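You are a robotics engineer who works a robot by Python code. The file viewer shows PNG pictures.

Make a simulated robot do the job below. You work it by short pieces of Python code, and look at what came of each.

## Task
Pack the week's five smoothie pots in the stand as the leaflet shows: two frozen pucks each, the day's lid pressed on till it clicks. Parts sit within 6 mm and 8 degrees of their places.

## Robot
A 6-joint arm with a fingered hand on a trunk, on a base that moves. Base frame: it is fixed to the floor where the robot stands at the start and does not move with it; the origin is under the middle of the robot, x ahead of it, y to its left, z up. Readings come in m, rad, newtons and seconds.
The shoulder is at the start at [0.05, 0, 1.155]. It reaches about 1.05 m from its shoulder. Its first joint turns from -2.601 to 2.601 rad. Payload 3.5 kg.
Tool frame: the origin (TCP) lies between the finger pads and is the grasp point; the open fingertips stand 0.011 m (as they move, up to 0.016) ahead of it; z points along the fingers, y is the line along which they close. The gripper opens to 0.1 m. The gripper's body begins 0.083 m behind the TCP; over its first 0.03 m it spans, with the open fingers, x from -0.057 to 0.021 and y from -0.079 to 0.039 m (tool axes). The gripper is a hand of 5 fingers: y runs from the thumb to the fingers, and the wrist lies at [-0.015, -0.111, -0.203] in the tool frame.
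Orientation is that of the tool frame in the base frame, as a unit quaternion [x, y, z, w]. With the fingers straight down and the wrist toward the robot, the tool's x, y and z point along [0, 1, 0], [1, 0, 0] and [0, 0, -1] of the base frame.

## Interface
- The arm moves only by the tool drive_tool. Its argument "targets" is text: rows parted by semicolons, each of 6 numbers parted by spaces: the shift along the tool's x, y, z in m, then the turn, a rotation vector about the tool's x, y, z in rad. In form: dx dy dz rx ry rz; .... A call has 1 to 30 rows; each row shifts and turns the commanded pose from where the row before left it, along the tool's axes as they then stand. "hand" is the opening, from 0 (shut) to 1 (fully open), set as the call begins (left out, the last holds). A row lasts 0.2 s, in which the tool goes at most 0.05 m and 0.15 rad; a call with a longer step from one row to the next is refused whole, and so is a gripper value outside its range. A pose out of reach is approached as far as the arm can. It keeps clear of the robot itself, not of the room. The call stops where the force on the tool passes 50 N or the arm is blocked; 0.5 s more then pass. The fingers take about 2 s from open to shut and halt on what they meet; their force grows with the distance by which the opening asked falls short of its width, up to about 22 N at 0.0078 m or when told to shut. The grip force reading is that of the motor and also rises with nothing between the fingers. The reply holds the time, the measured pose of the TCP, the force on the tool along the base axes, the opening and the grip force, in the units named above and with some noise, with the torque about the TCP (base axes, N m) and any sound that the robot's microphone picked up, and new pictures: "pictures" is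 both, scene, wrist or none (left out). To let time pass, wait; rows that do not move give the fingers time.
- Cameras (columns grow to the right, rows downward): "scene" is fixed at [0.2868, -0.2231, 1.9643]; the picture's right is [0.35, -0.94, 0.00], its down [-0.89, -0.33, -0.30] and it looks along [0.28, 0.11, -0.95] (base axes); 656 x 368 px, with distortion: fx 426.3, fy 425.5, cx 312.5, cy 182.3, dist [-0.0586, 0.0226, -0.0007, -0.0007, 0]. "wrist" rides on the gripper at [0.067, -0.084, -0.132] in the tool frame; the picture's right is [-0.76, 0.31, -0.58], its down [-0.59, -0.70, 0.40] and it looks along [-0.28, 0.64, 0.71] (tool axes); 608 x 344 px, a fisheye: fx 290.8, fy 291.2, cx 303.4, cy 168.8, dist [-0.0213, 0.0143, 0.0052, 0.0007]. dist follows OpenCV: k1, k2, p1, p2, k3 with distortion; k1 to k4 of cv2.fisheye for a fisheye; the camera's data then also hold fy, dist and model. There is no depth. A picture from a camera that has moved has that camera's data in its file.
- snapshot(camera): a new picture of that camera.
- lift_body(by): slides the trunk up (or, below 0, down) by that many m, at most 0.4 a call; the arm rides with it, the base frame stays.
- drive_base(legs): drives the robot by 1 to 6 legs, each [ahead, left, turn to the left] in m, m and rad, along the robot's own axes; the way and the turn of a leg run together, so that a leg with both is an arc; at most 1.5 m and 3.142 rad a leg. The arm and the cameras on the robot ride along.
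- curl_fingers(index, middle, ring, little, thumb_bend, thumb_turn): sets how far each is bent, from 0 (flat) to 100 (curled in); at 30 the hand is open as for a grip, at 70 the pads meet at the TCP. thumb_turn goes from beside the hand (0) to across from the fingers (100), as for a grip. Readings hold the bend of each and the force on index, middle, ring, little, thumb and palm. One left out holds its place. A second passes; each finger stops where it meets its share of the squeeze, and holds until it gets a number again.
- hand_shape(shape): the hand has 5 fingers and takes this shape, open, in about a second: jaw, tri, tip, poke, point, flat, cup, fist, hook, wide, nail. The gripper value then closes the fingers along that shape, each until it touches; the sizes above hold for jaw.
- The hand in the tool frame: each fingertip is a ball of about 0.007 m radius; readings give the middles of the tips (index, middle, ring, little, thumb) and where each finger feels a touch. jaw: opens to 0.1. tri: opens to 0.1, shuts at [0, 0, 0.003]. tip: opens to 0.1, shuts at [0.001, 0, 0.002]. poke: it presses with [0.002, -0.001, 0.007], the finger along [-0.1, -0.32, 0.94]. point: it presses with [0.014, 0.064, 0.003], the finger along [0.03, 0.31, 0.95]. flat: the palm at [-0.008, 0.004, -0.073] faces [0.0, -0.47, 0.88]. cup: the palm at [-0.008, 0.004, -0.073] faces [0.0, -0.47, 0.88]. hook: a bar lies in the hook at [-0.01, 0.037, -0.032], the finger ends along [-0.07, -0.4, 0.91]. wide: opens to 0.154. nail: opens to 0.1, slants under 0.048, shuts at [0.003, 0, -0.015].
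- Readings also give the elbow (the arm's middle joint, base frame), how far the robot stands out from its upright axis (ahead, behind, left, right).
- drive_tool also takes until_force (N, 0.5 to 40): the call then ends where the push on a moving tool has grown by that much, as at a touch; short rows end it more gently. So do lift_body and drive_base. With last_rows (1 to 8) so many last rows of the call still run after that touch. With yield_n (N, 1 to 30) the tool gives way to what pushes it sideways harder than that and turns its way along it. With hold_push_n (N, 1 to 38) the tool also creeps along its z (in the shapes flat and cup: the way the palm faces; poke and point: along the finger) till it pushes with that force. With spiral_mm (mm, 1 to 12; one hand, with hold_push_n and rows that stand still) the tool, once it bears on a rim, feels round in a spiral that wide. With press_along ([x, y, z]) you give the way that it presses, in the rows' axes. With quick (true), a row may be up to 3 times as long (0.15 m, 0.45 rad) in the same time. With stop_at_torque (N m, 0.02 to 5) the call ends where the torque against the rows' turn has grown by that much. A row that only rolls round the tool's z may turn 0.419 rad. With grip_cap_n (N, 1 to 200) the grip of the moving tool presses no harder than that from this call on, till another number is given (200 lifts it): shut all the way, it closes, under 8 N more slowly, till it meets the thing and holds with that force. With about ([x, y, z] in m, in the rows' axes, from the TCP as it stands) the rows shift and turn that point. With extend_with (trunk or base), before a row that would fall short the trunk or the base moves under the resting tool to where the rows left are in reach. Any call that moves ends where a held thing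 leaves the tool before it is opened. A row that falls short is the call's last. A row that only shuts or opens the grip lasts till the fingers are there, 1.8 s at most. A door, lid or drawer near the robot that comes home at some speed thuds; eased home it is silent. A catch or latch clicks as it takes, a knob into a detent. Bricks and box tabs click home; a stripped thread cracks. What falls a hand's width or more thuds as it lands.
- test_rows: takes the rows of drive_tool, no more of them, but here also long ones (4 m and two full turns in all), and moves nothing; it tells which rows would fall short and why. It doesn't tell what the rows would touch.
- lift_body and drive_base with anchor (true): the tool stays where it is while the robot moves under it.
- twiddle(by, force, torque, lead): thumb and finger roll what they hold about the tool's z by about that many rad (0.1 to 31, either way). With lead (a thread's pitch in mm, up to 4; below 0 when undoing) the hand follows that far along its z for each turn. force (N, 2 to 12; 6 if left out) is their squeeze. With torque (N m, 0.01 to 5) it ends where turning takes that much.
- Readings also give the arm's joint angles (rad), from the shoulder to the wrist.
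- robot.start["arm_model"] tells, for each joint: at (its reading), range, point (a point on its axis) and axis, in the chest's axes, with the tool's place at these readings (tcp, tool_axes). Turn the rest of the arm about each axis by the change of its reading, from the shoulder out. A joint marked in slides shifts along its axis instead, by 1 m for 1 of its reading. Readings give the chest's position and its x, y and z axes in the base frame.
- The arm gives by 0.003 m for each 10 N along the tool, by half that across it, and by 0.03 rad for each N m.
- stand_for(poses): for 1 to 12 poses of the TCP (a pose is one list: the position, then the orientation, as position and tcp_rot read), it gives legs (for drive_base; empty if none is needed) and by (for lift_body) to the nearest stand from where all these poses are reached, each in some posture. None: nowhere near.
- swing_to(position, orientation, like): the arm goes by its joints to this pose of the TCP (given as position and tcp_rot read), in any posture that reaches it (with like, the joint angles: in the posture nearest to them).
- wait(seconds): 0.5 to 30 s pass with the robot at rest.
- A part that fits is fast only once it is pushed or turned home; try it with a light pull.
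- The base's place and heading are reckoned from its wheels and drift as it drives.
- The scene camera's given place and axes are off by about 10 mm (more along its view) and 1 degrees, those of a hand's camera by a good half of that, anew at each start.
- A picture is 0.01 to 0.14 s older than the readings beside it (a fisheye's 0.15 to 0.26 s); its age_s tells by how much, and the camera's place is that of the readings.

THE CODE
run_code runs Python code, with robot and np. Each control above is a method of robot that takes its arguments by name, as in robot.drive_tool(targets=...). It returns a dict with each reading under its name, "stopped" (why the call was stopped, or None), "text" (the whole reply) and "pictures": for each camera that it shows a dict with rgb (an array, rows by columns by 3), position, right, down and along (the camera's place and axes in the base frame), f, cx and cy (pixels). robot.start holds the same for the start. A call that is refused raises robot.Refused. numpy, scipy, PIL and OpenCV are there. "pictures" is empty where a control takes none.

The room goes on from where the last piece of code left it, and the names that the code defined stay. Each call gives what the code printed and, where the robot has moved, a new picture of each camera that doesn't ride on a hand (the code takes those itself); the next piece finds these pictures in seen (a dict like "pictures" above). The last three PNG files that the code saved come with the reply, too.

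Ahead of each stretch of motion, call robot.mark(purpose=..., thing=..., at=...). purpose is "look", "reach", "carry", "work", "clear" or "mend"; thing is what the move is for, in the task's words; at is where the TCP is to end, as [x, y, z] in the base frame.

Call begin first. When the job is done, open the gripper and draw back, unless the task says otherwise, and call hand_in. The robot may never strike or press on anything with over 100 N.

Request:
begin()

```text
The code runs in /workdir/runs/start0.
time_s: 0.0
position: [0.3822, -0.4868, 1.0791]
tcp_rot: [0.707, 0.707, 0.0, 0.001]
contact_force: [0.6, -0.5, -0.1]
ft_torque: [0.0, -0.03, 0.01]
gripper_width: 0.0997
gripper_force: 0.2
shape: jaw
bend: [30.0, 30.0, 30.0, 30.0, 30.0, 98.0]
finger forces: [0.0, 0.1, 0.1, 0.0, 0.1, 0.0]
fingertips: [[0.0059, 0.0546, 0.0001], [-0.0108, 0.0569, 0.0043], [-0.0287, 0.0567, 0.0003], [-0.0428, 0.0525, -0.0214], [0.0002, -0.058, 0.0023]]
joint angles: [1.155, 1.799, 0.0, 0.084, 0.583, -1.515, -1.103]
elbow: [0.2338, -0.4109, 1.2586]
trunk travel left (down, up): [-0.65, 0.06]
robot x, y, heading: [0.002, -0.0011, 0.001]
stands out: [0.452, 0.31, 0.31, 0.552]
chest position: [-0.0023, 0.0002, 1.1544]
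chest axes: [[1.0, 0.0, 0.0013], [0.0, 1.0, 0.0004], [-0.0013, -0.0004, 1.0]]
at 0 s; pictures: scene
```

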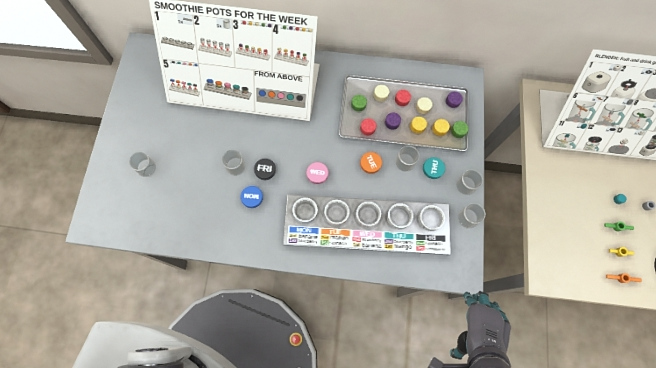

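```python
import cv2, json
from PIL import Image
print(robot.start.keys())
print(robot.start['arm_model'])
s=robot.snapshot(camera='scene')
print(s['text'])
p=s['pictures']['scene']
print({k:v for k,v in p.items() if k!='rgb'})
ims=[robot.snapshot(camera='scene')['pictures']['scene']['rgb'].astype(float) for i in range(12)]
avg=np.mean(ims,0)
S0=avg.copy()
def crop(img,x0,y0,x1,y1,k,name):
    c=np.clip(img[y0:y1,x0:x1],0,255).astype(np.uint8)
    c=cv2.resize(c,None,fx=k,fy=k,interpolation=cv2.INTER_CUBIC)
    Image.fromarray(c).save(name)
crop(avg,140,0,330,125,7,'a.png')
crop(avg,275,140,495,260,7,'b.png')
w=robot.snapshot(camera='wrist')['pictures']['wrist']
print({k:v for k,v in w.items() if k!='rgb'})
crop(w['rgb'],0,0,608,344,2,'c.png')
```

```text
dict_keys(['stopped', 'text', 'time_s', 'position', 'tcp_rot', 'contact_force', 'ft_torque', 'gripper_width', 'gripper_force', 'shape', 'bend', 'finger forces', 'fingertips', 'joint angles', 'elbow', 'trunk travel left (down, up)', 'robot x, y, heading', 'stands out', 'chest position', 'chest axes', 'pictures', 'arm_model'])
{'at': [1.15506, 1.79891, 0.0, 0.08325, 0.58381, -1.51477, -1.10287], 'range': [[-2.56563, 2.56563], [0.66323, 2.40855], [0.0, 0.0], [0.0, 0.33161], [-2.86234, 2.86234], [-2.00713, 2.00713], [-3.00197, 3.00197]], 'point': [[0.0513, 0.0005, -0.1298], [0.0515, 0.0005, 0.0002], [0.1933, -0.3202, 0.0816], [0.2339, -0.4123, 0.105], [0.2339, -0.4123, 0.105], [0.2733, -0.5014, 0.1276], [0.3123, -0.5014, 0.0756]], 'axis': [[-0.0013, -0.0004, -1.0], [-0.9148, -0.4039, 0.0014], [0.0, 0.0, 0.0], [0.3938, -0.891, 0.2261], [0.3938, -0.891, 0.2261], [-0.7136, -0.4513, -0.5358], [0.6005, -0.0003, -0.7996]], 'slides': [False, False, False, True, False, False, False], 'tcp': [0.3842, -0.4864, -0.0756], 'tool_axes':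 [[-0.0001, 1.0, -0.0004], [1.0, 0.0001, -0.0016], [-0.0016, -0.0004, -1.0]]}
taken
{'position': array([ 0.2868, -0.2231,  1.9643]), 'right': array([ 0.3511, -0.9363,  0.    ]), 'down': array([-0.892 , -0.3345, -0.3042]), 'along': array([ 0.2848,  0.1068, -0.9526]), 'f': 426.3, 'cx': 312.5, 'cy': 182.3, 'fy': 425.5, 'dist': array([-0.0586,  0.0226, -0.0007, -0.0007,  0.    ]), 'model': 'radial', 'age_s': 0.036}
{'position': array([ 0.2967, -0.4211,  1.2106]), 'right': array([ 0.3053, -0.7567,  0.5781]), 'down': array([-0.7026, -0.5887, -0.3995]), 'along': array([ 0.6426, -0.2843, -0.7115]), 'f': 290.8, 'cx': 303.4, 'cy': 168.8, 'fy': 291.2, 'dist': array([-0.0213,  0.0143,  0.0052,  0.0007]), 'model': 'fisheye', 'age_s': 0.173}
at 0 s; pictures: a.png, b.png, c.png
```

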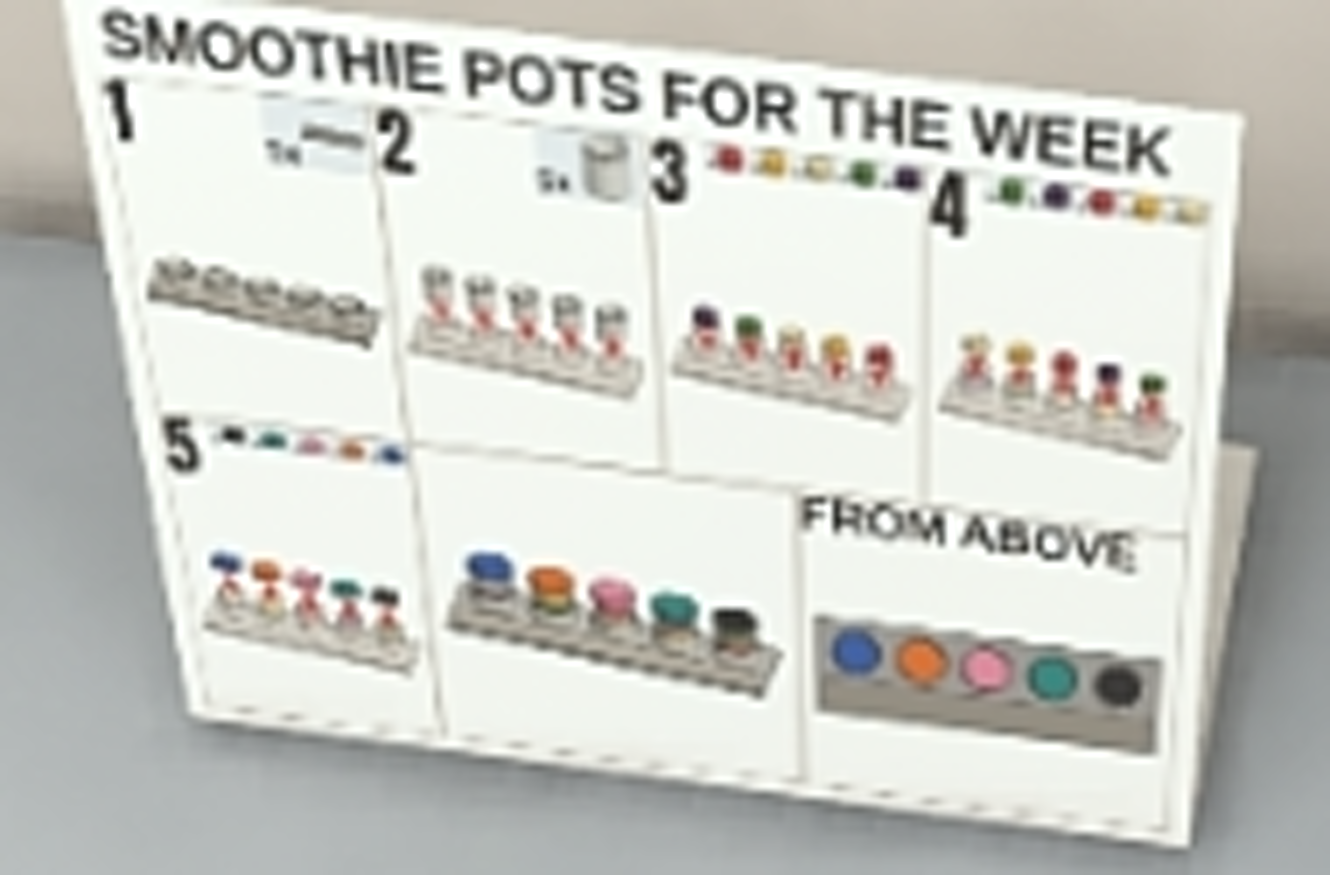

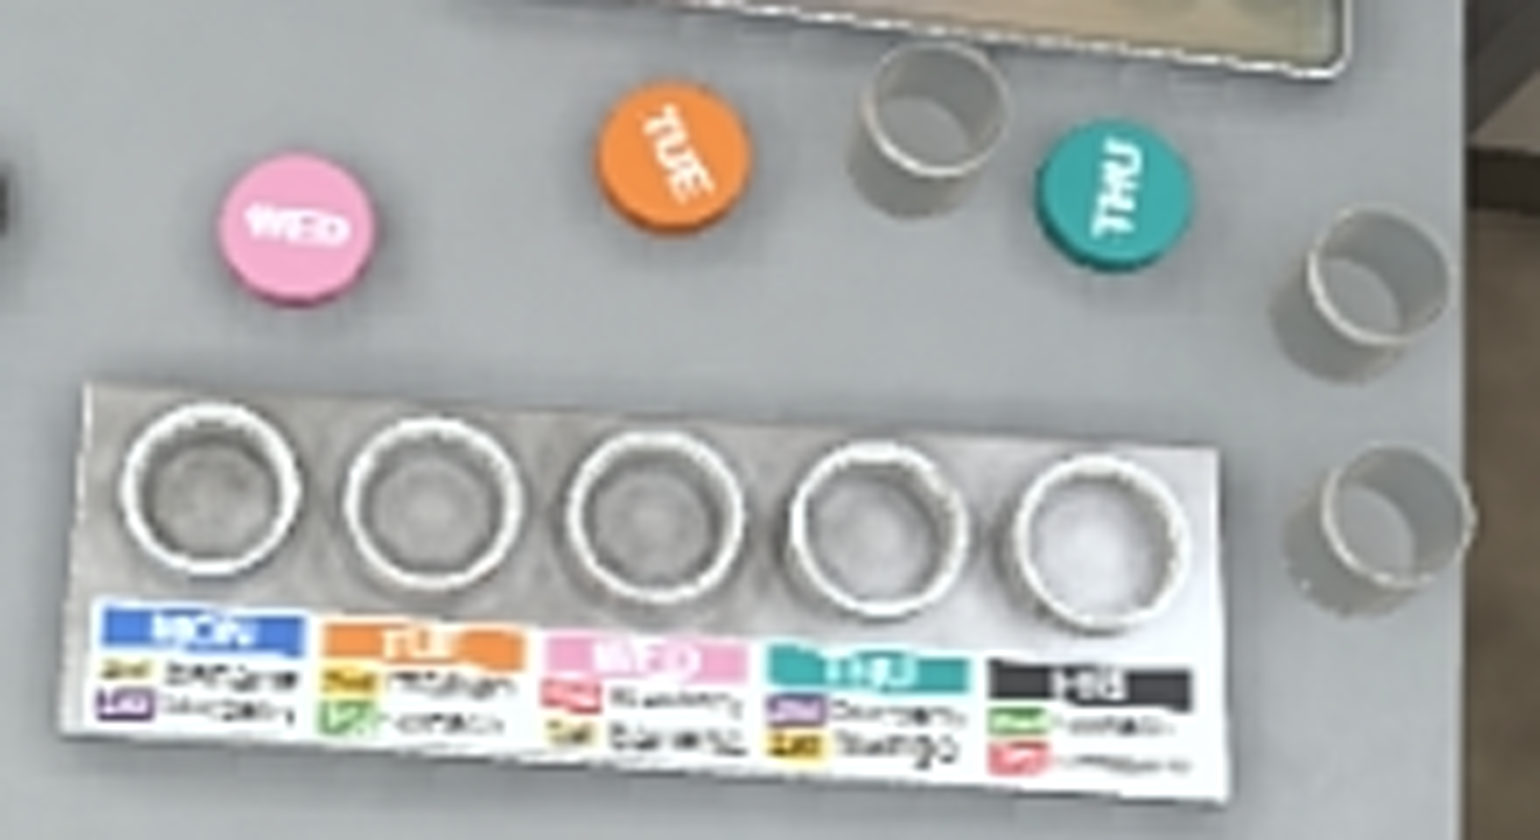

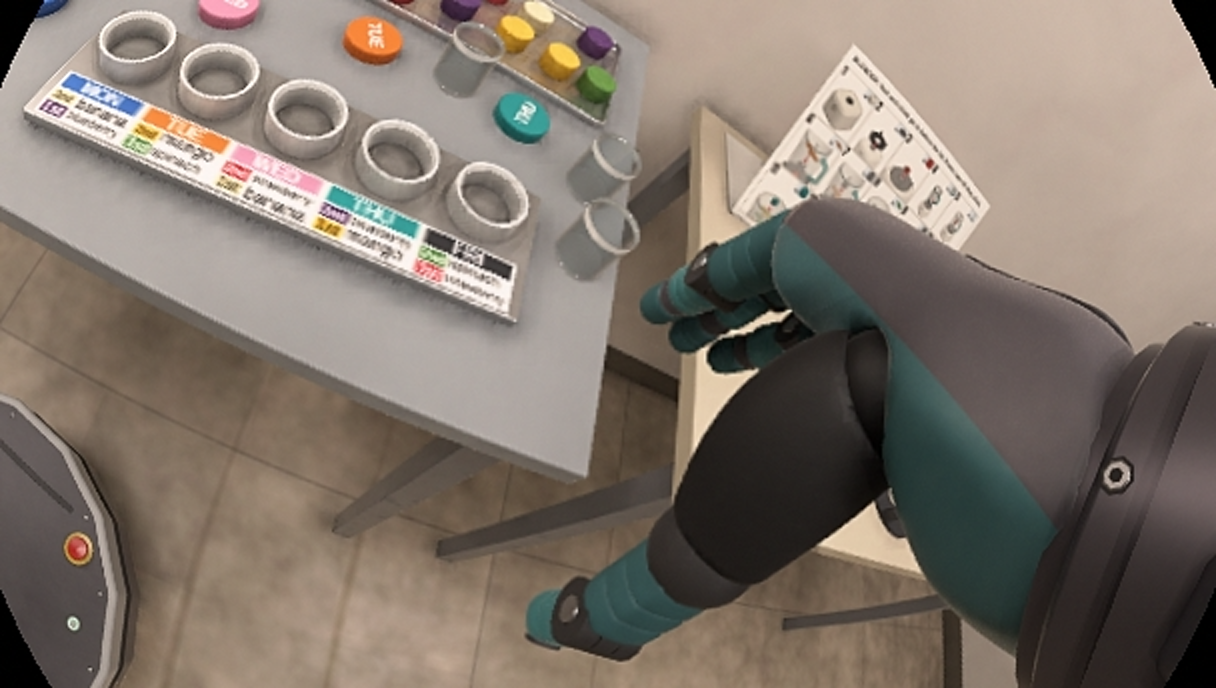

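```python
from scipy.spatial.transform import Rotation as Rot
from scipy.optimize import least_squares
np.set_printoptions(precision=4,suppress=True,linewidth=160)
SC={k:v for k,v in p.items() if k!='rgb'}
def wavg(n=6):
    ps=[robot.snapshot(camera='wrist')['pictures']['wrist'] for i in range(n)]
    d=dict(ps[-1]); d['rgb']=np.mean([q['rgb'].astype(float) for q in ps],0)
    for k in ('position','right','down','along'): d[k]=np.mean([q[k] for q in ps],0)
    return d
def savg(n=8):
    return np.mean([robot.snapshot(camera='scene')['pictures']['scene']['rgb'].astype(float) for i in range(n)],0)
W0=wavg(10)
def camR(c):
    R=np.array([c['right'],c['down'],c['along']]).T
    u,s,vt=np.linalg.svd(R); return u@vt
def proj(c,P):
    P=np.atleast_2d(P).astype(float)
    q=(P-c['position'])@camR(c)
    d=c['dist']
    if c['model']=='fisheye':
        r=np.hypot(q[:,0],q[:,1]); th=np.arctan2(r,q[:,2])
        td=th*(1+d[0]*th**2+d[1]*th**4+d[2]*th**6+d[3]*th**8)
        x=q[:,0]/np.maximum(r,1e-9)*td; y=q[:,1]/np.maximum(r,1e-9)*td
    else:
        a=q[:,0]/q[:,2]; b=q[:,1]/q[:,2]; r2=a*a+b*b
        k=1+d[0]*r2+d[1]*r2**2+d[4]*r2**3
        x=a*k+2*d[2]*a*b+d[3]*(r2+2*a*a); y=b*k+d[2]*(r2+2*b*b)+2*d[3]*a*b
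    return np.stack([c['f']*x+c['cx'],c['fy']*y+c['cy']],1)
def ray(c,uv):
    K=np.array([[c['f'],0,c['cx']],[0,c['fy'],c['cy']],[0,0,1]])
    pt=np.array(uv,float).reshape(-1,1,2)
    if c['model']=='fisheye': n=cv2.fisheye.undistortPoints(pt,K,np.array(c['dist']))
    else: n=cv2.undistortPoints(pt,K,np.array(c['dist']))
    n=n.reshape(-1,2); v=np.c_[n,np.ones(len(n))]@camR(c).T
    return v/np.linalg.norm(v,axis=1,keepdims=True)
def onz(c,uv,z):
    v=ray(c,uv); t=(z-c['position'][2])/v[:,2]
    return (c['position']+v*t[:,None]).squeeze()
def tri(obs):
    A=np.zeros((3,3));b=np.zeros(3)
    for c,uv in obs:
        v=ray(c,uv)[0]; M=np.eye(3)-np.outer(v,v); A+=M; b+=M@c['position']
    P=np.linalg.solve(A,b)
    return P,[np.linalg.norm(np.cross(P-c['position'],ray(c,uv)[0])) for c,uv in obs]
crop(S0,330,65,490,175,9,'a.png')
crop(S0,115,135,290,220,8,'b.png')
crop(W0['rgb'],0,0,330,170,5,'c.png')
```

```text
at 0 s; pictures: a.png, b.png, c.png
```

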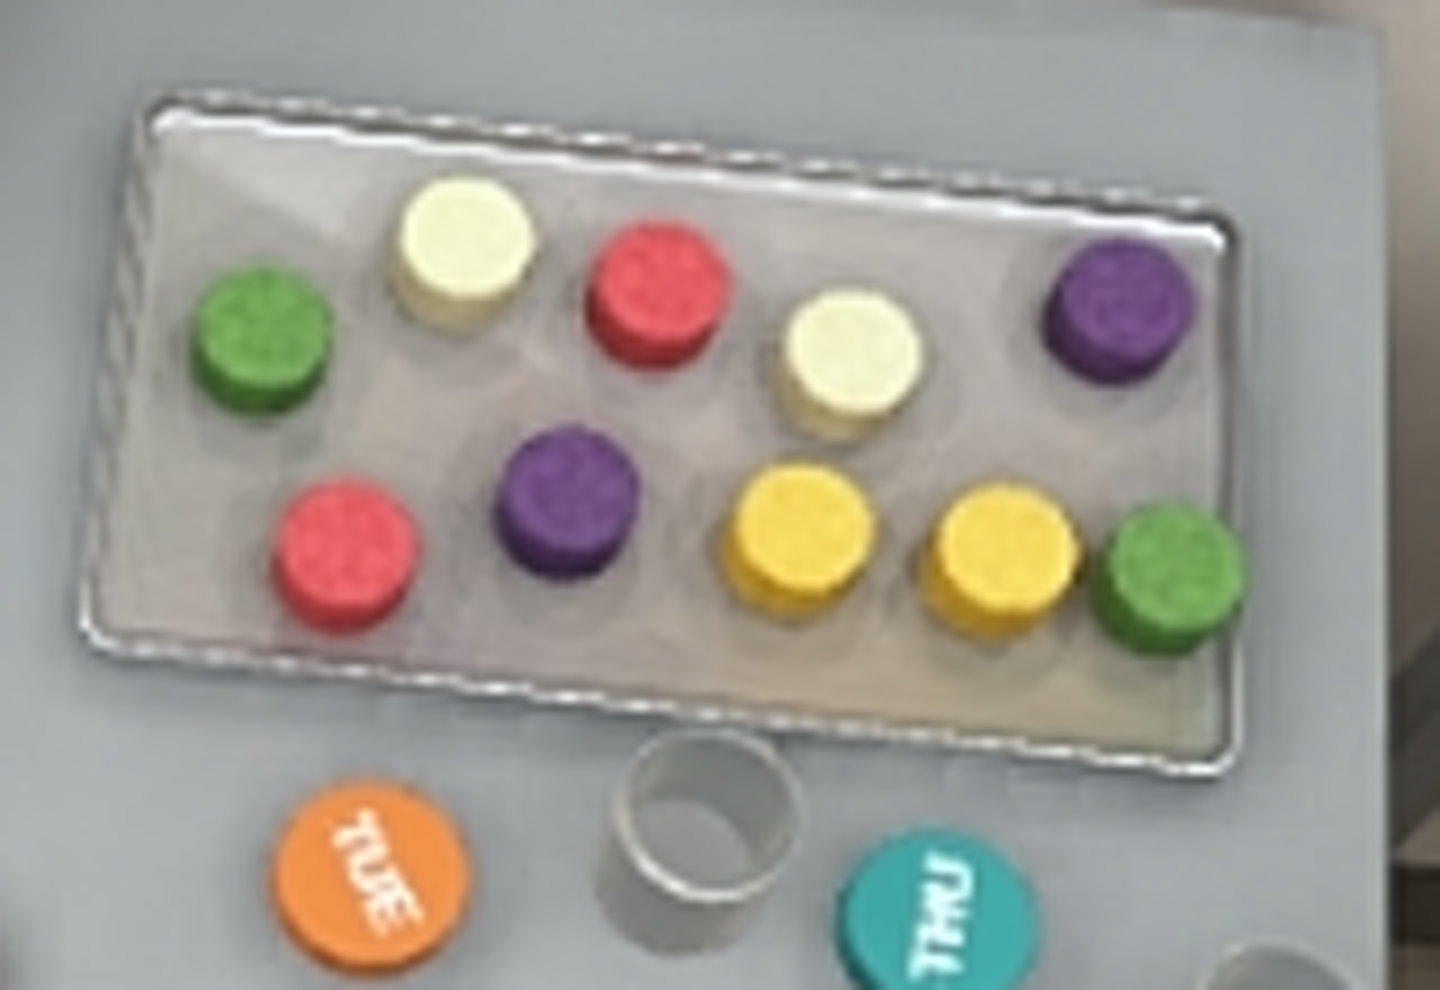

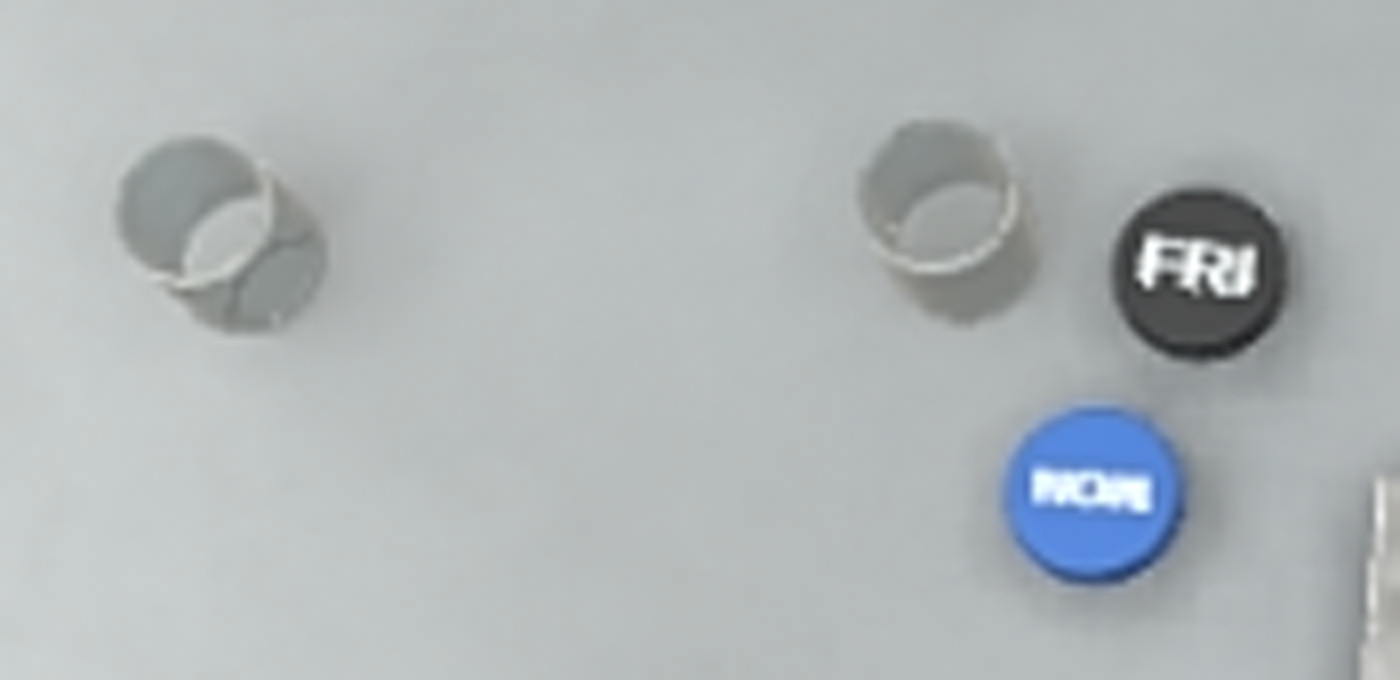

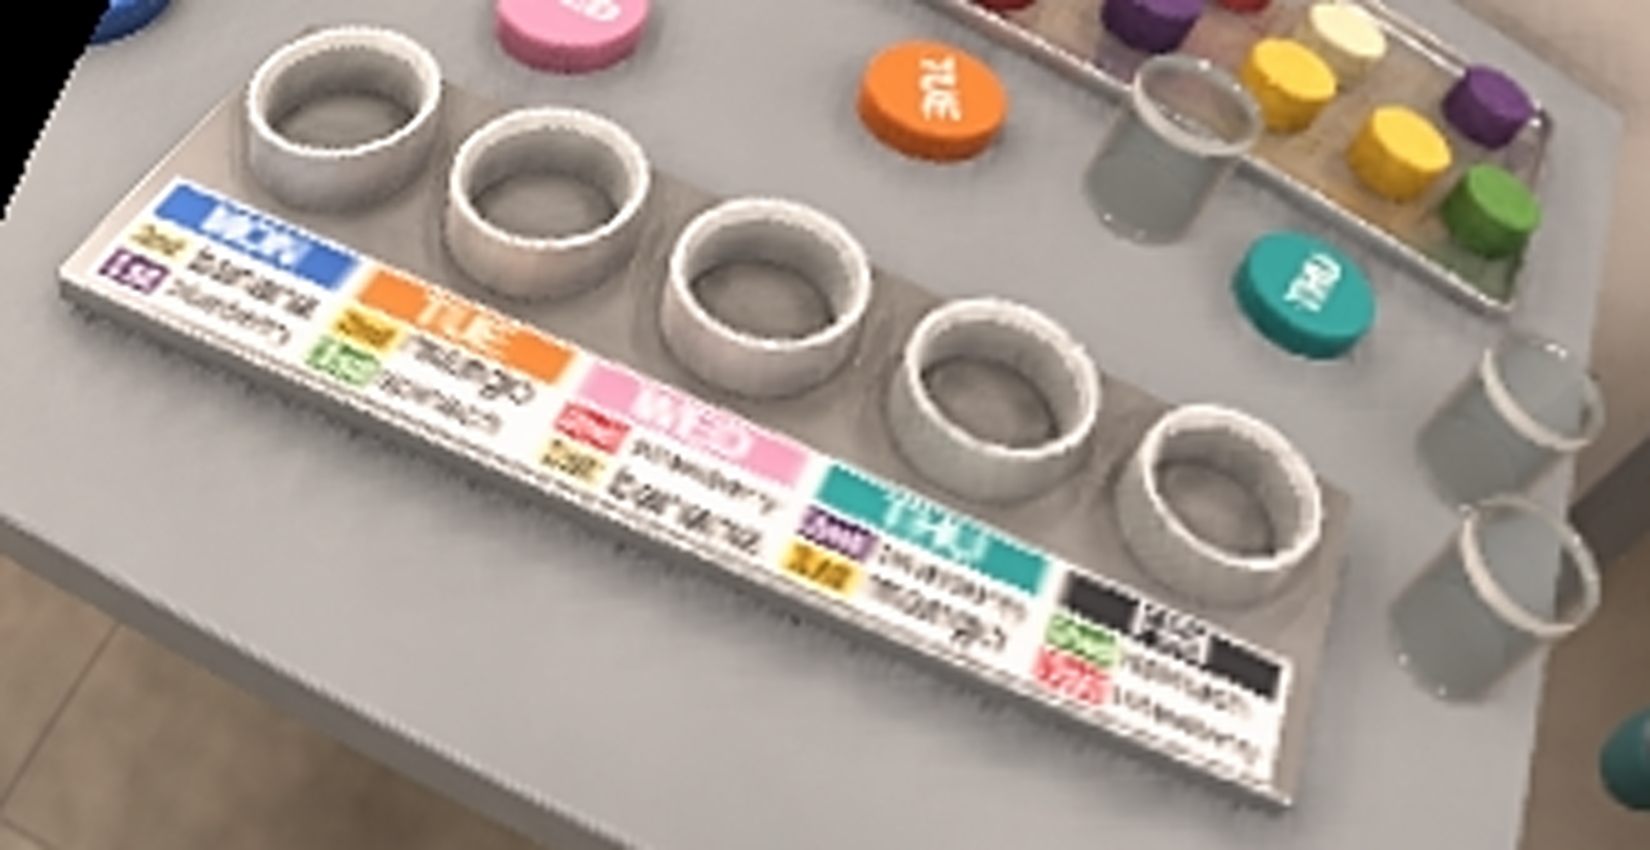

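```python
def px(x0,y0,k,X,Y): return np.array([x0+(X+.5)/k-.5,y0+(Y+.5)/k-.5])
sb=lambda X,Y:px(275,140,7,X,Y); wc=lambda X,Y:px(0,0,5,X,Y); sa=lambda X,Y:px(330,65,9,X,Y); sl=lambda X,Y:px(115,135,8,X,Y)
pairs={'r0':(sb(211,489),wc(345,93)),'r1':(sb(433,504),wc(549,178)),'r2':(sb(656,517),wc(770,272)),'r3':(sb(879,529),wc(1002,378)),'r4':(sb(1101,543),wc(1232,486)),
'TUE':(sb(674,153),wc(935,90)),'THU':(sb(1116,190),wc(1306,287)),'pC':(sb(936,107),wc(1196,105)),'pD':(sb(1379,274),wc(1543,392)),'pE':(sb(1398,516),wc(1531,567)),
'stFL':(sb(60,733),wc(60,272)),'stFR':(sb(1228,800),wc(1290,800)),'stBR':(sb(1218,450),wc(1352,495)),
'y1':(sa(803,525),wc(1295,70)),'y2':(sa(1007,543),wc(1407,140)),'g2':(sa(1176,563),wc(1498,198)),'p2':(sa(1124,297),wc(1493,95)),'c2':(sa(853,350),wc(1348,28)),
'tc':((483,294),(293.3,237))}
for k,(a,b) in pairs.items():
    P,e=tri([(SC,a),(W0,b)]); print(k,P,np.array(e))
```

```text
r0 [ 0.5306 -0.1104  0.8954] [0.0003 0.0003]
r1 [ 0.5521 -0.1885  0.8991] [0.0009 0.0009]
r2 [ 0.574  -0.2652  0.9028] [0.0026 0.0026]
r3 [ 0.5976 -0.3413  0.9031] [0.0044 0.0044]
r4 [ 0.6213 -0.4174  0.9032] [0.0059 0.0059]
TUE [ 0.7218 -0.2256  0.8746] [0.0043 0.0043]
THU [ 0.7688 -0.3887  0.8725] [0.0077 0.0077]
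pC [ 0.7587 -0.3112  0.9141] [0.0055 0.0055]
pD [ 0.7552 -0.4842  0.9128] [0.0074 0.0074]
pE [ 0.6665 -0.5122  0.9152] [0.0081 0.0081]
stFL [ 0.4322 -0.0901  0.8751] [0.0031 0.0031]
stFR [ 0.5508 -0.488   0.8881] [0.0077 0.0077]
stBR [ 0.6791 -0.4522  0.8802] [0.0073 0.0073]
y1 [ 0.8735 -0.3132  0.8867] [0.0061 0.0061]
y2 [ 0.8916 -0.3732  0.8842] [0.0077 0.0077]
g2 [ 0.9043 -0.4235  0.8839] [0.0087 0.0087]
p2 [ 0.9892 -0.3851  0.8832] [0.0087 0.0087]
c2 [ 0.9372 -0.3106  0.8875] [0.0067 0.0067]
tc [ 0.4924 -0.6006  0.8587] [0.0098 0.0098]
at 0 s; pictures: none, as the robot has not moved
```

```python
from scipy.ndimage import map_coordinates, gaussian_filter1d
import copy
# ---- model parameters: name -> value ; priors: name -> (mean, sigma)
PR={}; PM={}
def addp(n,v,s):
    PM[n]=float(v); PR[n]=(float(v),s)
for i in range(3):
    addp(f'sp{i}',0,[.006,.006,.012][i]); addp(f'sr{i}',0,.012); addp(f'wp{i}',0,.004); addp(f'wr{i}',0,.007)
addp('zt',0.862,.03)
for n,v in dict(ringR=.030,ringH=.036,lidR=.030,lidH=.014,puckR=.021,puckH=.022,potR=.026,potH=.055,potRb=.0245).items(): addp(n,v,.01)
addp('trayH',.002,.001)
init={'r0':('ring',sb(211,489)),'r1':('ring',sb(433,504)),'r2':('ring',sb(656,517)),'r3':('ring',sb(879,529)),'r4':('ring',sb(1101,543)),
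'TUE':('lid',sb(674,153)),'THU':('lid',sb(1116,190)),'WED':('lid',sb(298,226)),'MON':('lid',sl(1093,490)),'FRI':('lid',sl(1200,268)),
'pA':('pot',sl(195,212)),'pB':('pot',sl(937,195)),'pC':('pot',sb(936,107)),'pD':('pot',sb(1379,274)),'pE':('pot',sb(1398,516)),
'g1':('puck',sa(263,327)),'c1':('puck',sa(467,238)),'s2':('puck',sa(661,282)),'c2':('puck',sa(853,350)),'b2':('puck',sa(1124,297)),
's1':('puck',sa(348,542)),'b1':('puck',sa(570,488)),'y1':('puck',sa(803,525)),'y2':('puck',sa(1007,543)),'g2':('puck',sa(1176,563))}
TY={}
for n,(t,uv) in init.items():
    TY[n]=t; P=onz(SC,uv,PM['zt']+PM[t+'H']); addp(n+'x',P[0],.05); addp(n+'y',P[1],.05)
ANG=np.linspace(0,2*np.pi,120,endpoint=False); CS=np.c_[np.cos(ANG),np.sin(ANG)]
def circ(x,y,z,r): return np.c_[x+r*CS[:,0],y+r*CS[:,1],np.full(len(CS),z)]
def shape(M,n,part):
    t=TY[n]; x,y,z=M[n+'x'],M[n+'y'],M['zt']
    if t=='ring': return circ(x,y,z+M['ringH'],M['ringR'])
    if t=='lid': return np.r_[circ(x,y,z+M['lidH'],M['lidR']),circ(x,y,z,M['lidR'])]
    if t=='puck': z+=M['trayH']; return np.r_[circ(x,y,z+M['puckH'],M['puckR']),circ(x,y,z,M['puckR'])]
    if t=='pot':
        if part=='rim': return circ(x,y,z+M['potH'],M['potR'])
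        return circ(x,y,z,M['potRb'])
def cam(M,c):
    k='w' if c['model']=='fisheye' else 's'
    R=camR(c); pos=np.array(c['position'],float)
    pos=pos+R@np.array([M[k+f'p{i}'] for i in range(3)])
    R=R@Rot.from_rotvec([M[k+f'r{i}'] for i in range(3)]).as_matrix()
    if c.get('stand'):
        s=c['stand']; Z=Rot.from_rotvec([0,0,M[s+'a']]).as_matrix(); o=np.array([0.7,-0.3,0])
        pos=Z@(pos-o)+o+np.array([M[s+'x'],M[s+'y'],0]); R=Z@R
    d={q:c[q] for q in ('f','fy','cx','cy','dist','model')}
    d.update(position=pos,right=R[:,0],down=R[:,1],along=R[:,2]); return d
IM={'S0':dict(SC,rgb=S0),'W0':W0}
# point observations of top centres (by eye) for a first fit
PTS=[]
def topc(M,n): return np.array([M[n+'x'],M[n+'y'],M['zt']+M[TY[n]+'H']+(M['trayH'] if TY[n]=='puck' else 0)])
for n,(t,uv) in init.items(): PTS.append(('S0',n,uv))
for n,m in dict(r0='r0',r1='r1',r2='r2',r3='r3',r4='r4',TUE='TUE',THU='THU',pC='pC',pD='pD',pE='pE',y1='y1',y2='y2',g2='g2',b2='p2',c2='c2').items(): PTS.append(('W0',n,pairs[m][1]))
EDG={}  # (img,obj,part)->(q,n)
EXTRA=[]
def solve(usepts=False,free=None,verbose=True):
    names=[n for n in PM if free is None or n in free]
    def res(x):
        M=dict(PM); M.update(zip(names,x)); C={k:cam(M,c) for k,c in IM.items()}
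        r=[np.array([(M[n]-PR[n][0])/PR[n][1] for n in names])]
        if usepts:
            for im,n,uv in PTS: r.append((proj(C[im],topc(M,n))[0]-uv)/0.5)
        for (im,n,part),(q,nn) in EDG.items():
            P=proj(C[im],shape(M,n,part)); e=((nn@P.T).max(1)-(nn*q).sum(1))/0.35
            e=np.sign(e)*np.sqrt(2*np.log1p(e*e/2))   # robust
            r.append(e*min(1,np.sqrt(10/len(e))))
        for f in EXTRA: r.append(np.atleast_1d(f(M,C)))
        return np.concatenate(r)
    s=least_squares(res,[PM[n] for n in names],x_scale=0.001,max_nfev=25)
    PM.update(zip(names,s.x)); sd=np.sqrt(np.diag(np.linalg.inv(s.jac.T@s.jac)))
    SD=dict(zip(names,sd))
    if verbose:
        print('cost',round(s.cost,1),len(s.fun)); print({n:(round(PM[n]*1000,1),round(SD[n]*1000,1)) for n in names if not(n[:-1] in TY)})
    return SD
solve(True)
def overlay(im,box,k,name,objs=None,edges=True):
    c=IM[im]; C=cam(PM,c); x0,y0,x1,y1=box
    o=cv2.resize(np.clip(c['rgb'][y0:y1,x0:x1],0,255).astype(np.uint8),None,fx=k,fy=k,interpolation=cv2.INTER_CUBIC)
    T=lambda P:((P-[x0,y0]+.5)*k-.5)
    for n in (objs or TY):
        for part in (['rim','bot'] if TY[n]=='pot' else ['a']):
            for q in T(proj(C,shape(PM,n,part)))[::3]: 
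                if abs(q).max()<1e4: cv2.circle(o,(int(round(q[0])),int(round(q[1]))),1,(0,0,255),-1)
            if edges and (im,n,part) in EDG:
                for q in T(EDG[(im,n,part)][0]): cv2.circle(o,(int(round(q[0])),int(round(q[1]))),2,(255,0,0),-1)
    Image.fromarray(o).save(name)
overlay('S0',(275,70,495,240),7,'a.png'); overlay('W0',(0,0,330,170),5,'b.png')
crop(W0['rgb'],250,110,430,344,5,'c.png')
```

```text
cost 6.5 153
{'sp0': (np.float64(1.1), np.float64(5.4)), 'sr0': (np.float64(4.3), np.float64(5.9)), 'wp0': (np.float64(1.3), np.float64(3.7)), 'wr0': (np.float64(-2.9), np.float64(6.0)), 'sp1': (np.float64(-1.4), np.float64(5.5)), 'sr1': (np.float64(-6.2), np.float64(5.9)), 'wp1': (np.float64(2.0), np.float64(3.8)), 'wr1': (np.float64(2.7), np.float64(4.9)), 'sp2': (np.float64(13.5), np.float64(9.0)), 'sr2': (np.float64(-4.8), np.float64(6.5)), 'wp2': (np.float64(-2.1), np.float64(3.7)), 'wr2': (np.float64(0.6), np.float64(5.4)), 'zt': (np.float64(850.0), np.float64(8.5)), 'ringR': (np.float64(30.0), np.float64(10.0)), 'ringH': (np.float64(35.7), np.float64(5.2)), 'lidR': (np.float64(30.0), np.float64(10.0)), 'lidH': (np.float64(11.3), np.float64(5.1)), 'puckR': (np.float64(21.0), np.float64(10.0)), 'puckH': (np.float64(24.6), np.float64(5.3)), 'potR': (np.float64(26.0), np.float64(10.0)), 'potH': (np.float64(54.0), np.float64(5.1)), 'potRb': (np.float64(24.5), np.float64(10.0)), 'trayH': (np.float64(2.0), np.float64(1.0))}
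at 0 s; pictures: a.png, b.png, c.png
```

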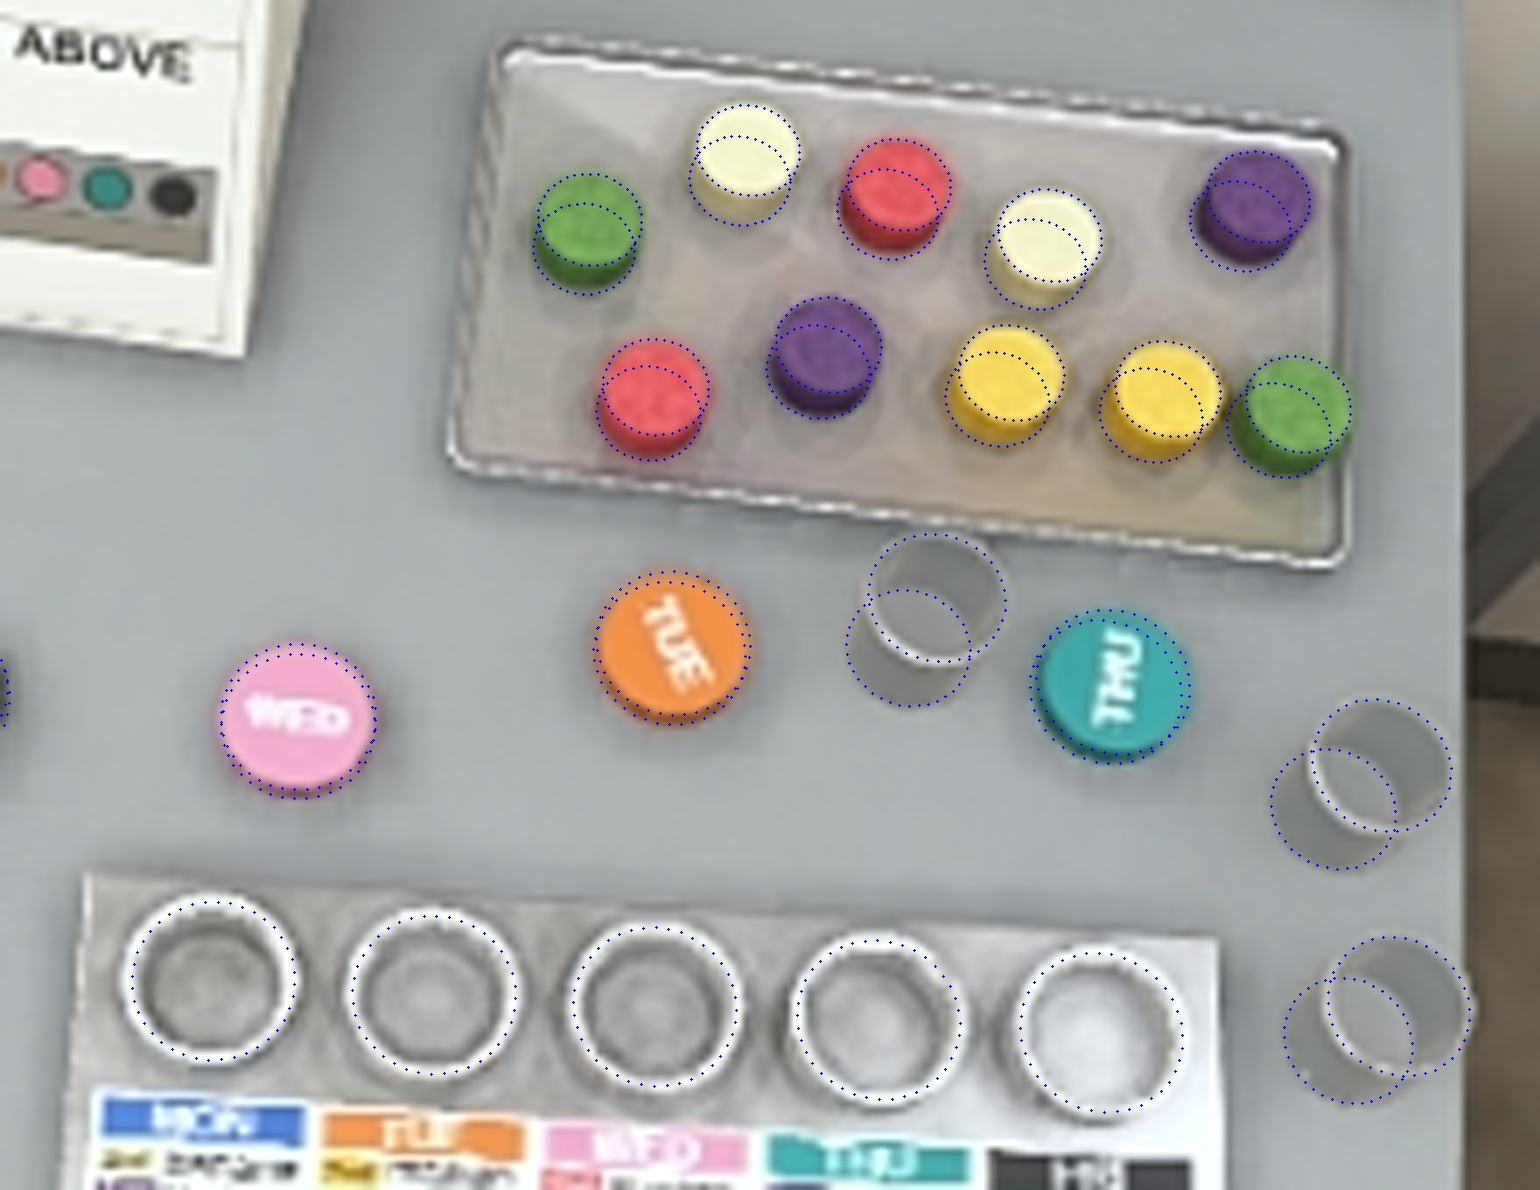

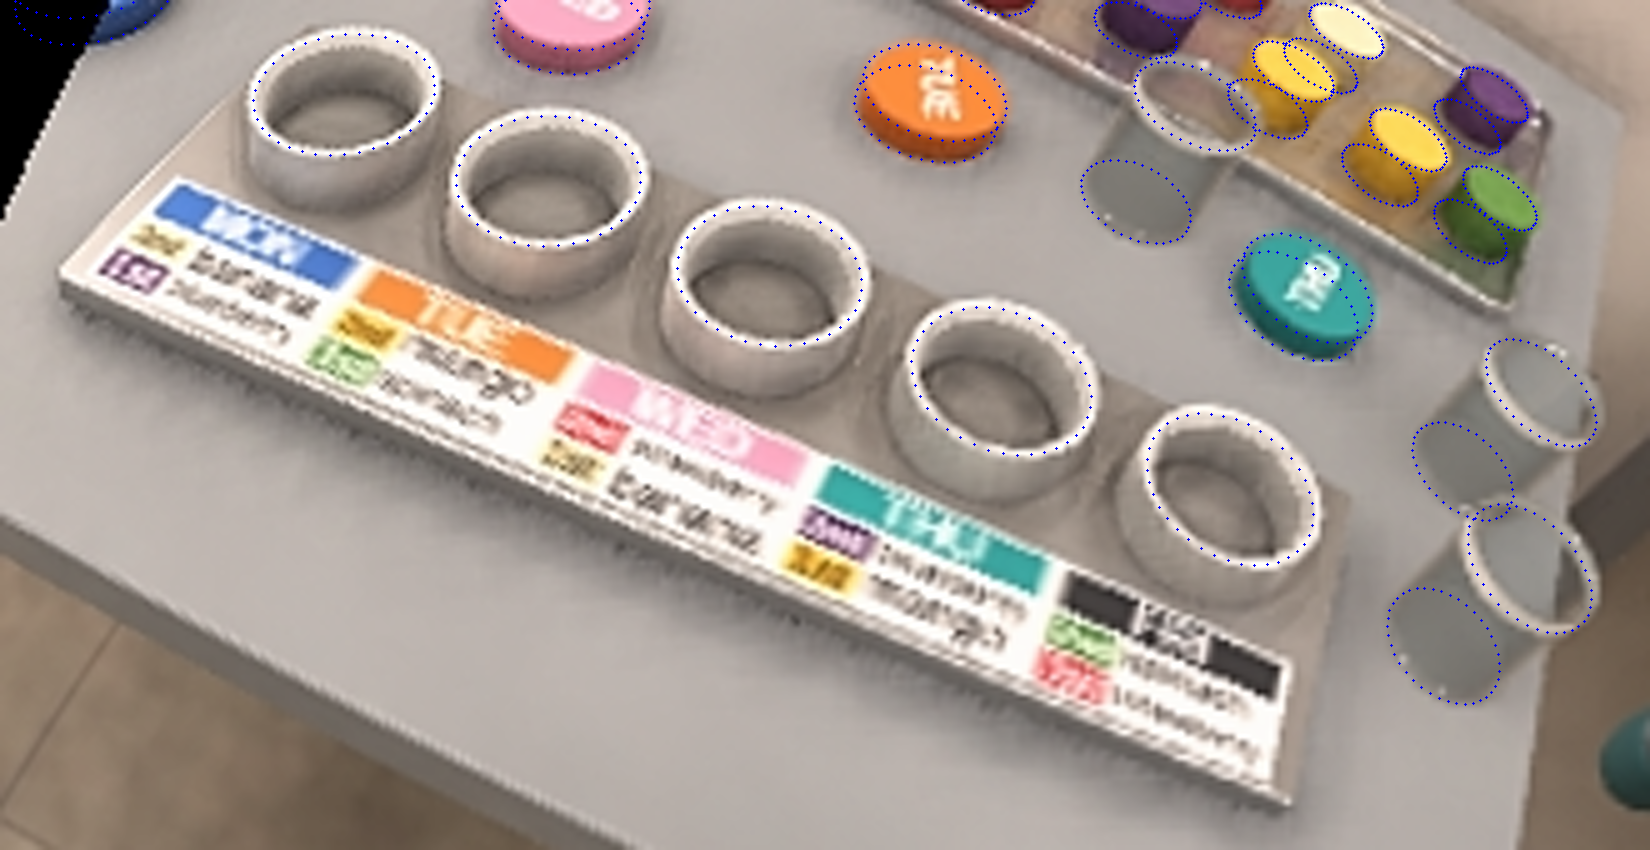

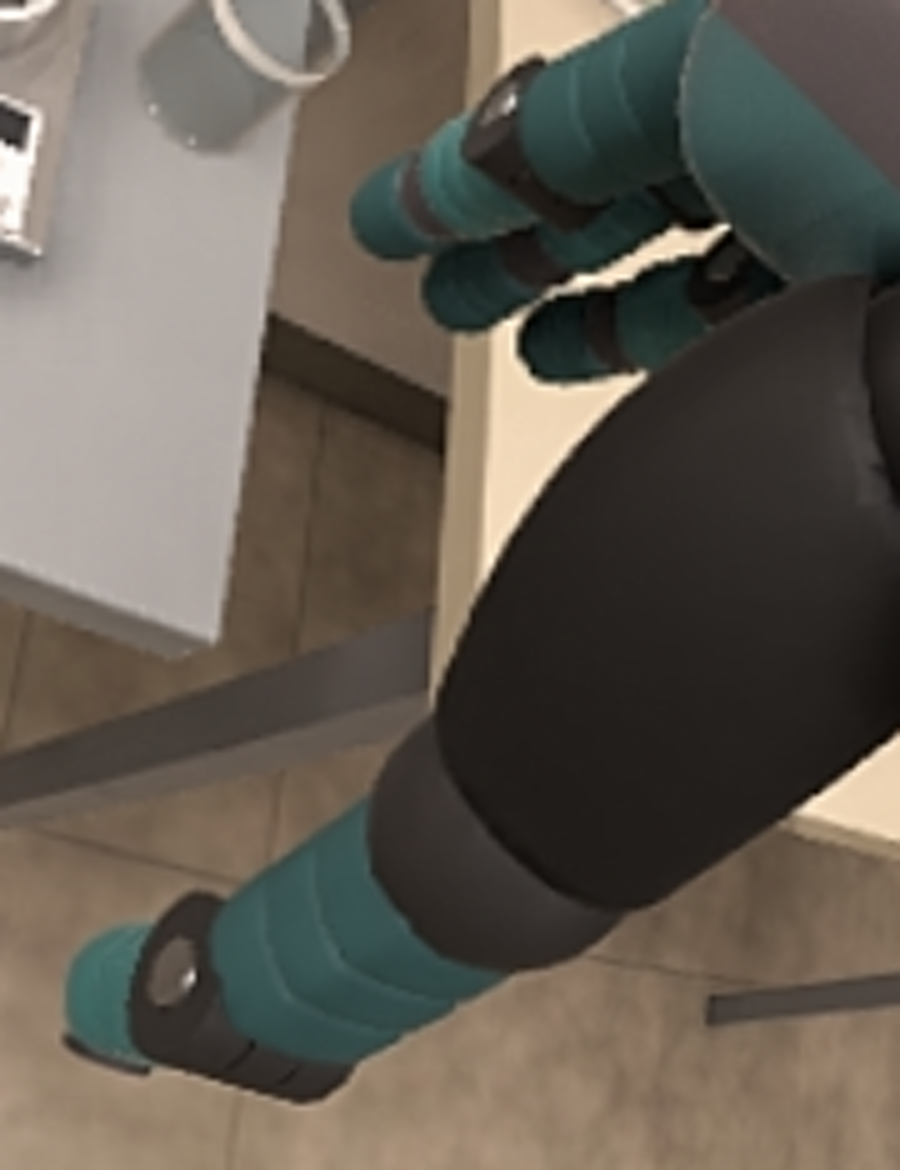

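```python
import time
ST={'last':robot.start,'stand':None}
def keep(r,show=True):
    ST['last']=r
    if show:
        R=Rot.from_quat(r['tcp_rot']).as_matrix()
        extra=[l for l in r['text'].split('\n') if not any(l.startswith(k) for k in ('time_s','position','tcp_rot','contact_force','ft_torque','gripper_','shape','bend','finger','joint','elbow','trunk','robot x','stands','chest'))]
        print('t',r['time_s'],'p',np.array(r['position']),'yaw',round(np.degrees(np.arctan2(R[1,1],R[0,1])),1),'tilt',R[:2,2].round(3),'F',r['contact_force'],'T',r['ft_torque'],'w',r['gripper_width'],'ff',r['finger forces'],'stop',r['stopped'],extra)
    return r
def Ryaw(deg):
    a=np.radians(deg); return np.array([[-np.sin(a),np.cos(a),0],[np.cos(a),np.sin(a),0],[0,0,-1]]).T
def cur():
    r=ST['last']; return np.array(r['position'],float),Rot.from_quat(r['tcp_rot']).as_matrix()
def rows_from(poses):
    P,R=cur(); out=[]
    for Q,S in poses:
        out.append(np.r_[R.T@(Q-P),Rot.from_matrix(R.T@S).as_rotvec()]); P,R=Q,S
    return out
def fmt(rows): return '; '.join(' '.join(f'{v:.5f}' for v in r) for r in rows)
def plan(pts,yaw,step=0.04,blend=0.05,rspan=(0,1),nmin=2):
    P0,R0=cur(); R1=Ryaw(yaw) if np.isscalar(yaw) else yaw
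    W=[P0]+[np.array(q,float) for q in pts]; D=[W[0]]
    for i in range(1,len(W)-1):
        a,b,c=W[i-1],W[i],W[i+1]; la=np.linalg.norm(b-a); lc=np.linalg.norm(c-b)
        A=b+(a-b)/la*min(blend,la*(.5 if i>1 else .7)); C=b+(c-b)/lc*min(blend,lc*(.5 if i<len(W)-2 else .7))
        for t in np.linspace(0,1,12): D.append((1-t)**2*A+2*t*(1-t)*b+t*t*C)
    D.append(W[-1]); D=np.array(D); s=np.r_[0,np.cumsum(np.linalg.norm(np.diff(D,axis=0),axis=1))]; L=max(s[-1],1e-9)
    rv=Rot.from_matrix(R0.T@R1).as_rotvec()
    for n in range(nmin,31):
        v=np.minimum(np.minimum(np.arange(n)+1,n-np.arange(n))/2.6,1); f=np.cumsum(v)/v.sum()
        g=np.clip((f-rspan[0])/(rspan[1]-rspan[0]),0,1)
        if np.diff(np.r_[0,f]).max()*L<=step and np.diff(np.r_[0,g]).max()*np.linalg.norm(rv)<=0.14: break
    return [(np.array([np.interp(a*L,s,D[:,j]) for j in range(3)]),R0@Rot.from_rotvec(rv*b).as_matrix()) for a,b in zip(f,g)]
def go(pts,yaw,step=0.04,blend=0.05,rspan=(0,1),nmin=2,test=False,**kw):
    rows=rows_from(plan(pts,yaw,step,blend,rspan,nmin))
    if test: print(robot.test_rows(targets=fmt(rows))['text']); return
    return keep(robot.drive_tool(targets=fmt(rows),**kw))
def grabw(name,n=5):
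    d=wavg(n); d['stand']=ST['stand']; d['read']=ST['last']; IM[name]=d; return d
W0['read']=robot.start
print({n:(round(PM[n+'x'],4),round(PM[n+'y'],4)) for n in TY})
E=np.array([PM['pEx'],PM['pEy']])
robot.mark(purpose='reach',thing='pot',at=[E[0],E[1],0.90])
r=keep(robot.hand_shape(shape='tri')); print(r['bend'],r['fingertips'])
r=go([[E[0]-0.04,E[1],1.06],[E[0],E[1],0.985]],0,hand=0.8); print(r['text'])
d=grabw('W1'); overlay('W1',(0,0,608,344),2,'a.png')
```

```text
{'r0': (np.float64(0.5373), np.float64(-0.1027)), 'r1': (np.float64(0.5612), np.float64(-0.1804)), 'r2': (np.float64(0.5858), np.float64(-0.2579)), 'r3': (np.float64(0.6103), np.float64(-0.3364)), 'r4': (np.float64(0.6349), np.float64(-0.4149)), 'TUE': (np.float64(0.7337), np.float64(-0.2187)), 'THU': (np.float64(0.7797), np.float64(-0.3847)), 'WED': (np.float64(0.653), np.float64(-0.0925)), 'MON': (np.float64(0.527), np.float64(0.0478)), 'FRI': (np.float64(0.6123), np.float64(0.0451)), 'pA': (np.float64(0.4992), np.float64(0.3551)), 'pB': (np.float64(0.5925), np.float64(0.1259)), 'pC': (np.float64(0.7694), np.float64(-0.3063)), 'pD': (np.float64(0.7646), np.float64(-0.4819)), 'pE': (np.float64(0.6767), np.float64(-0.5109)), 'g1': (np.float64(0.8896), np.float64(-0.1291)), 'c1': (np.float64(0.943), np.float64(-0.1794)), 's2': (np.float64(0.9501), np.float64(-0.2418)), 'c2': (np.float64(0.9498), np.float64(-0.3057)), 'b2': (np.float64(0.9978), np.float64(-0.3809)), 's1': (np.float64(0.8282), np.float64(-0.1778)), 'b1': (np.float64(0.8705), np.float64(-0.2365)), 'y1': (np.float64(0.885), np.float64(-0.3084)), 'y2': (np.float64(0.9007), np.float64(-0.369)), 'g2': (np.float64(0.9131), np.float64(-0.4197))}
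t 0.9 p [ 0.382  -0.4869  1.079 ] yaw -0.0 tilt [0.001 0.001] F [0.5, -0.5, 0.7] T [0.04, -0.01, 0.01] w 0.0996 ff [0.0, 0.0, 0.1, 0.1, 0.1, 0.0] stop None []
[31.0, 30.0, 90.0, 91.0, 29.0, 98.0] [[0.0093, 0.0554, -0.0006], [-0.0093, 0.0569, 0.0039], [-0.0248, -0.0146, -0.0351], [-0.0352, -0.0149, -0.0408], [0.0002, -0.058, 0.0023]]
t 3.6 p [ 0.6764 -0.5113  0.9836] yaw -0.0 tilt [0.001 0.001] F [0.3, -0.1, -0.5] T [0.03, -0.02, -0.01] w 0.0812 ff [0.0, 0.0, 0.0, 0.0, 0.1, 0.0] stop None []
time_s: 3.6
position: [0.6764, -0.5113, 0.9836]
tcp_rot: [0.707, 0.707, 0.001, 0.0]
contact_force: [0.3, -0.1, -0.5]
ft_torque: [0.03, -0.02, -0.01]
gripper_width: 0.0812
gripper_force: 0.1
shape: tri
bend: [38.0, 38.0, 93.0, 95.0, 37.0, 98.0]
finger forces: [0.0, 0.0, 0.0, 0.0, 0.1, 0.0]
fingertips: [[0.0089, 0.0466, 0.0033], [-0.0089, 0.0481, 0.0044], [-0.0233, -0.0151, -0.0411], [-0.0332, -0.0154, -0.0476], [-0.0002, -0.0489, 0.0032]]
joint angles: [0.796, 1.614, 0.0, 0.257, 0.485, -1.175, -0.885]
elbow: [0.4972, -0.456, 1.1823]
joints allow a turn about the tool's z of: [2.269, -0.698]
trunk travel left (down, up): [-0.65, 0.06]
robot x, y, heading: [0.002, -0.0011, 0.001]
stands out: [0.745, 0.31, 0.31, 0.579]
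chest position: [-0.0009, -0.0007, 1.1549]
chest axes: [[1.0, 0.0, 0.0007], [0.0, 1.0, 0.0005], [-0.0007, -0.0005, 1.0]]
at 4 s; pictures: scene, a.png
```

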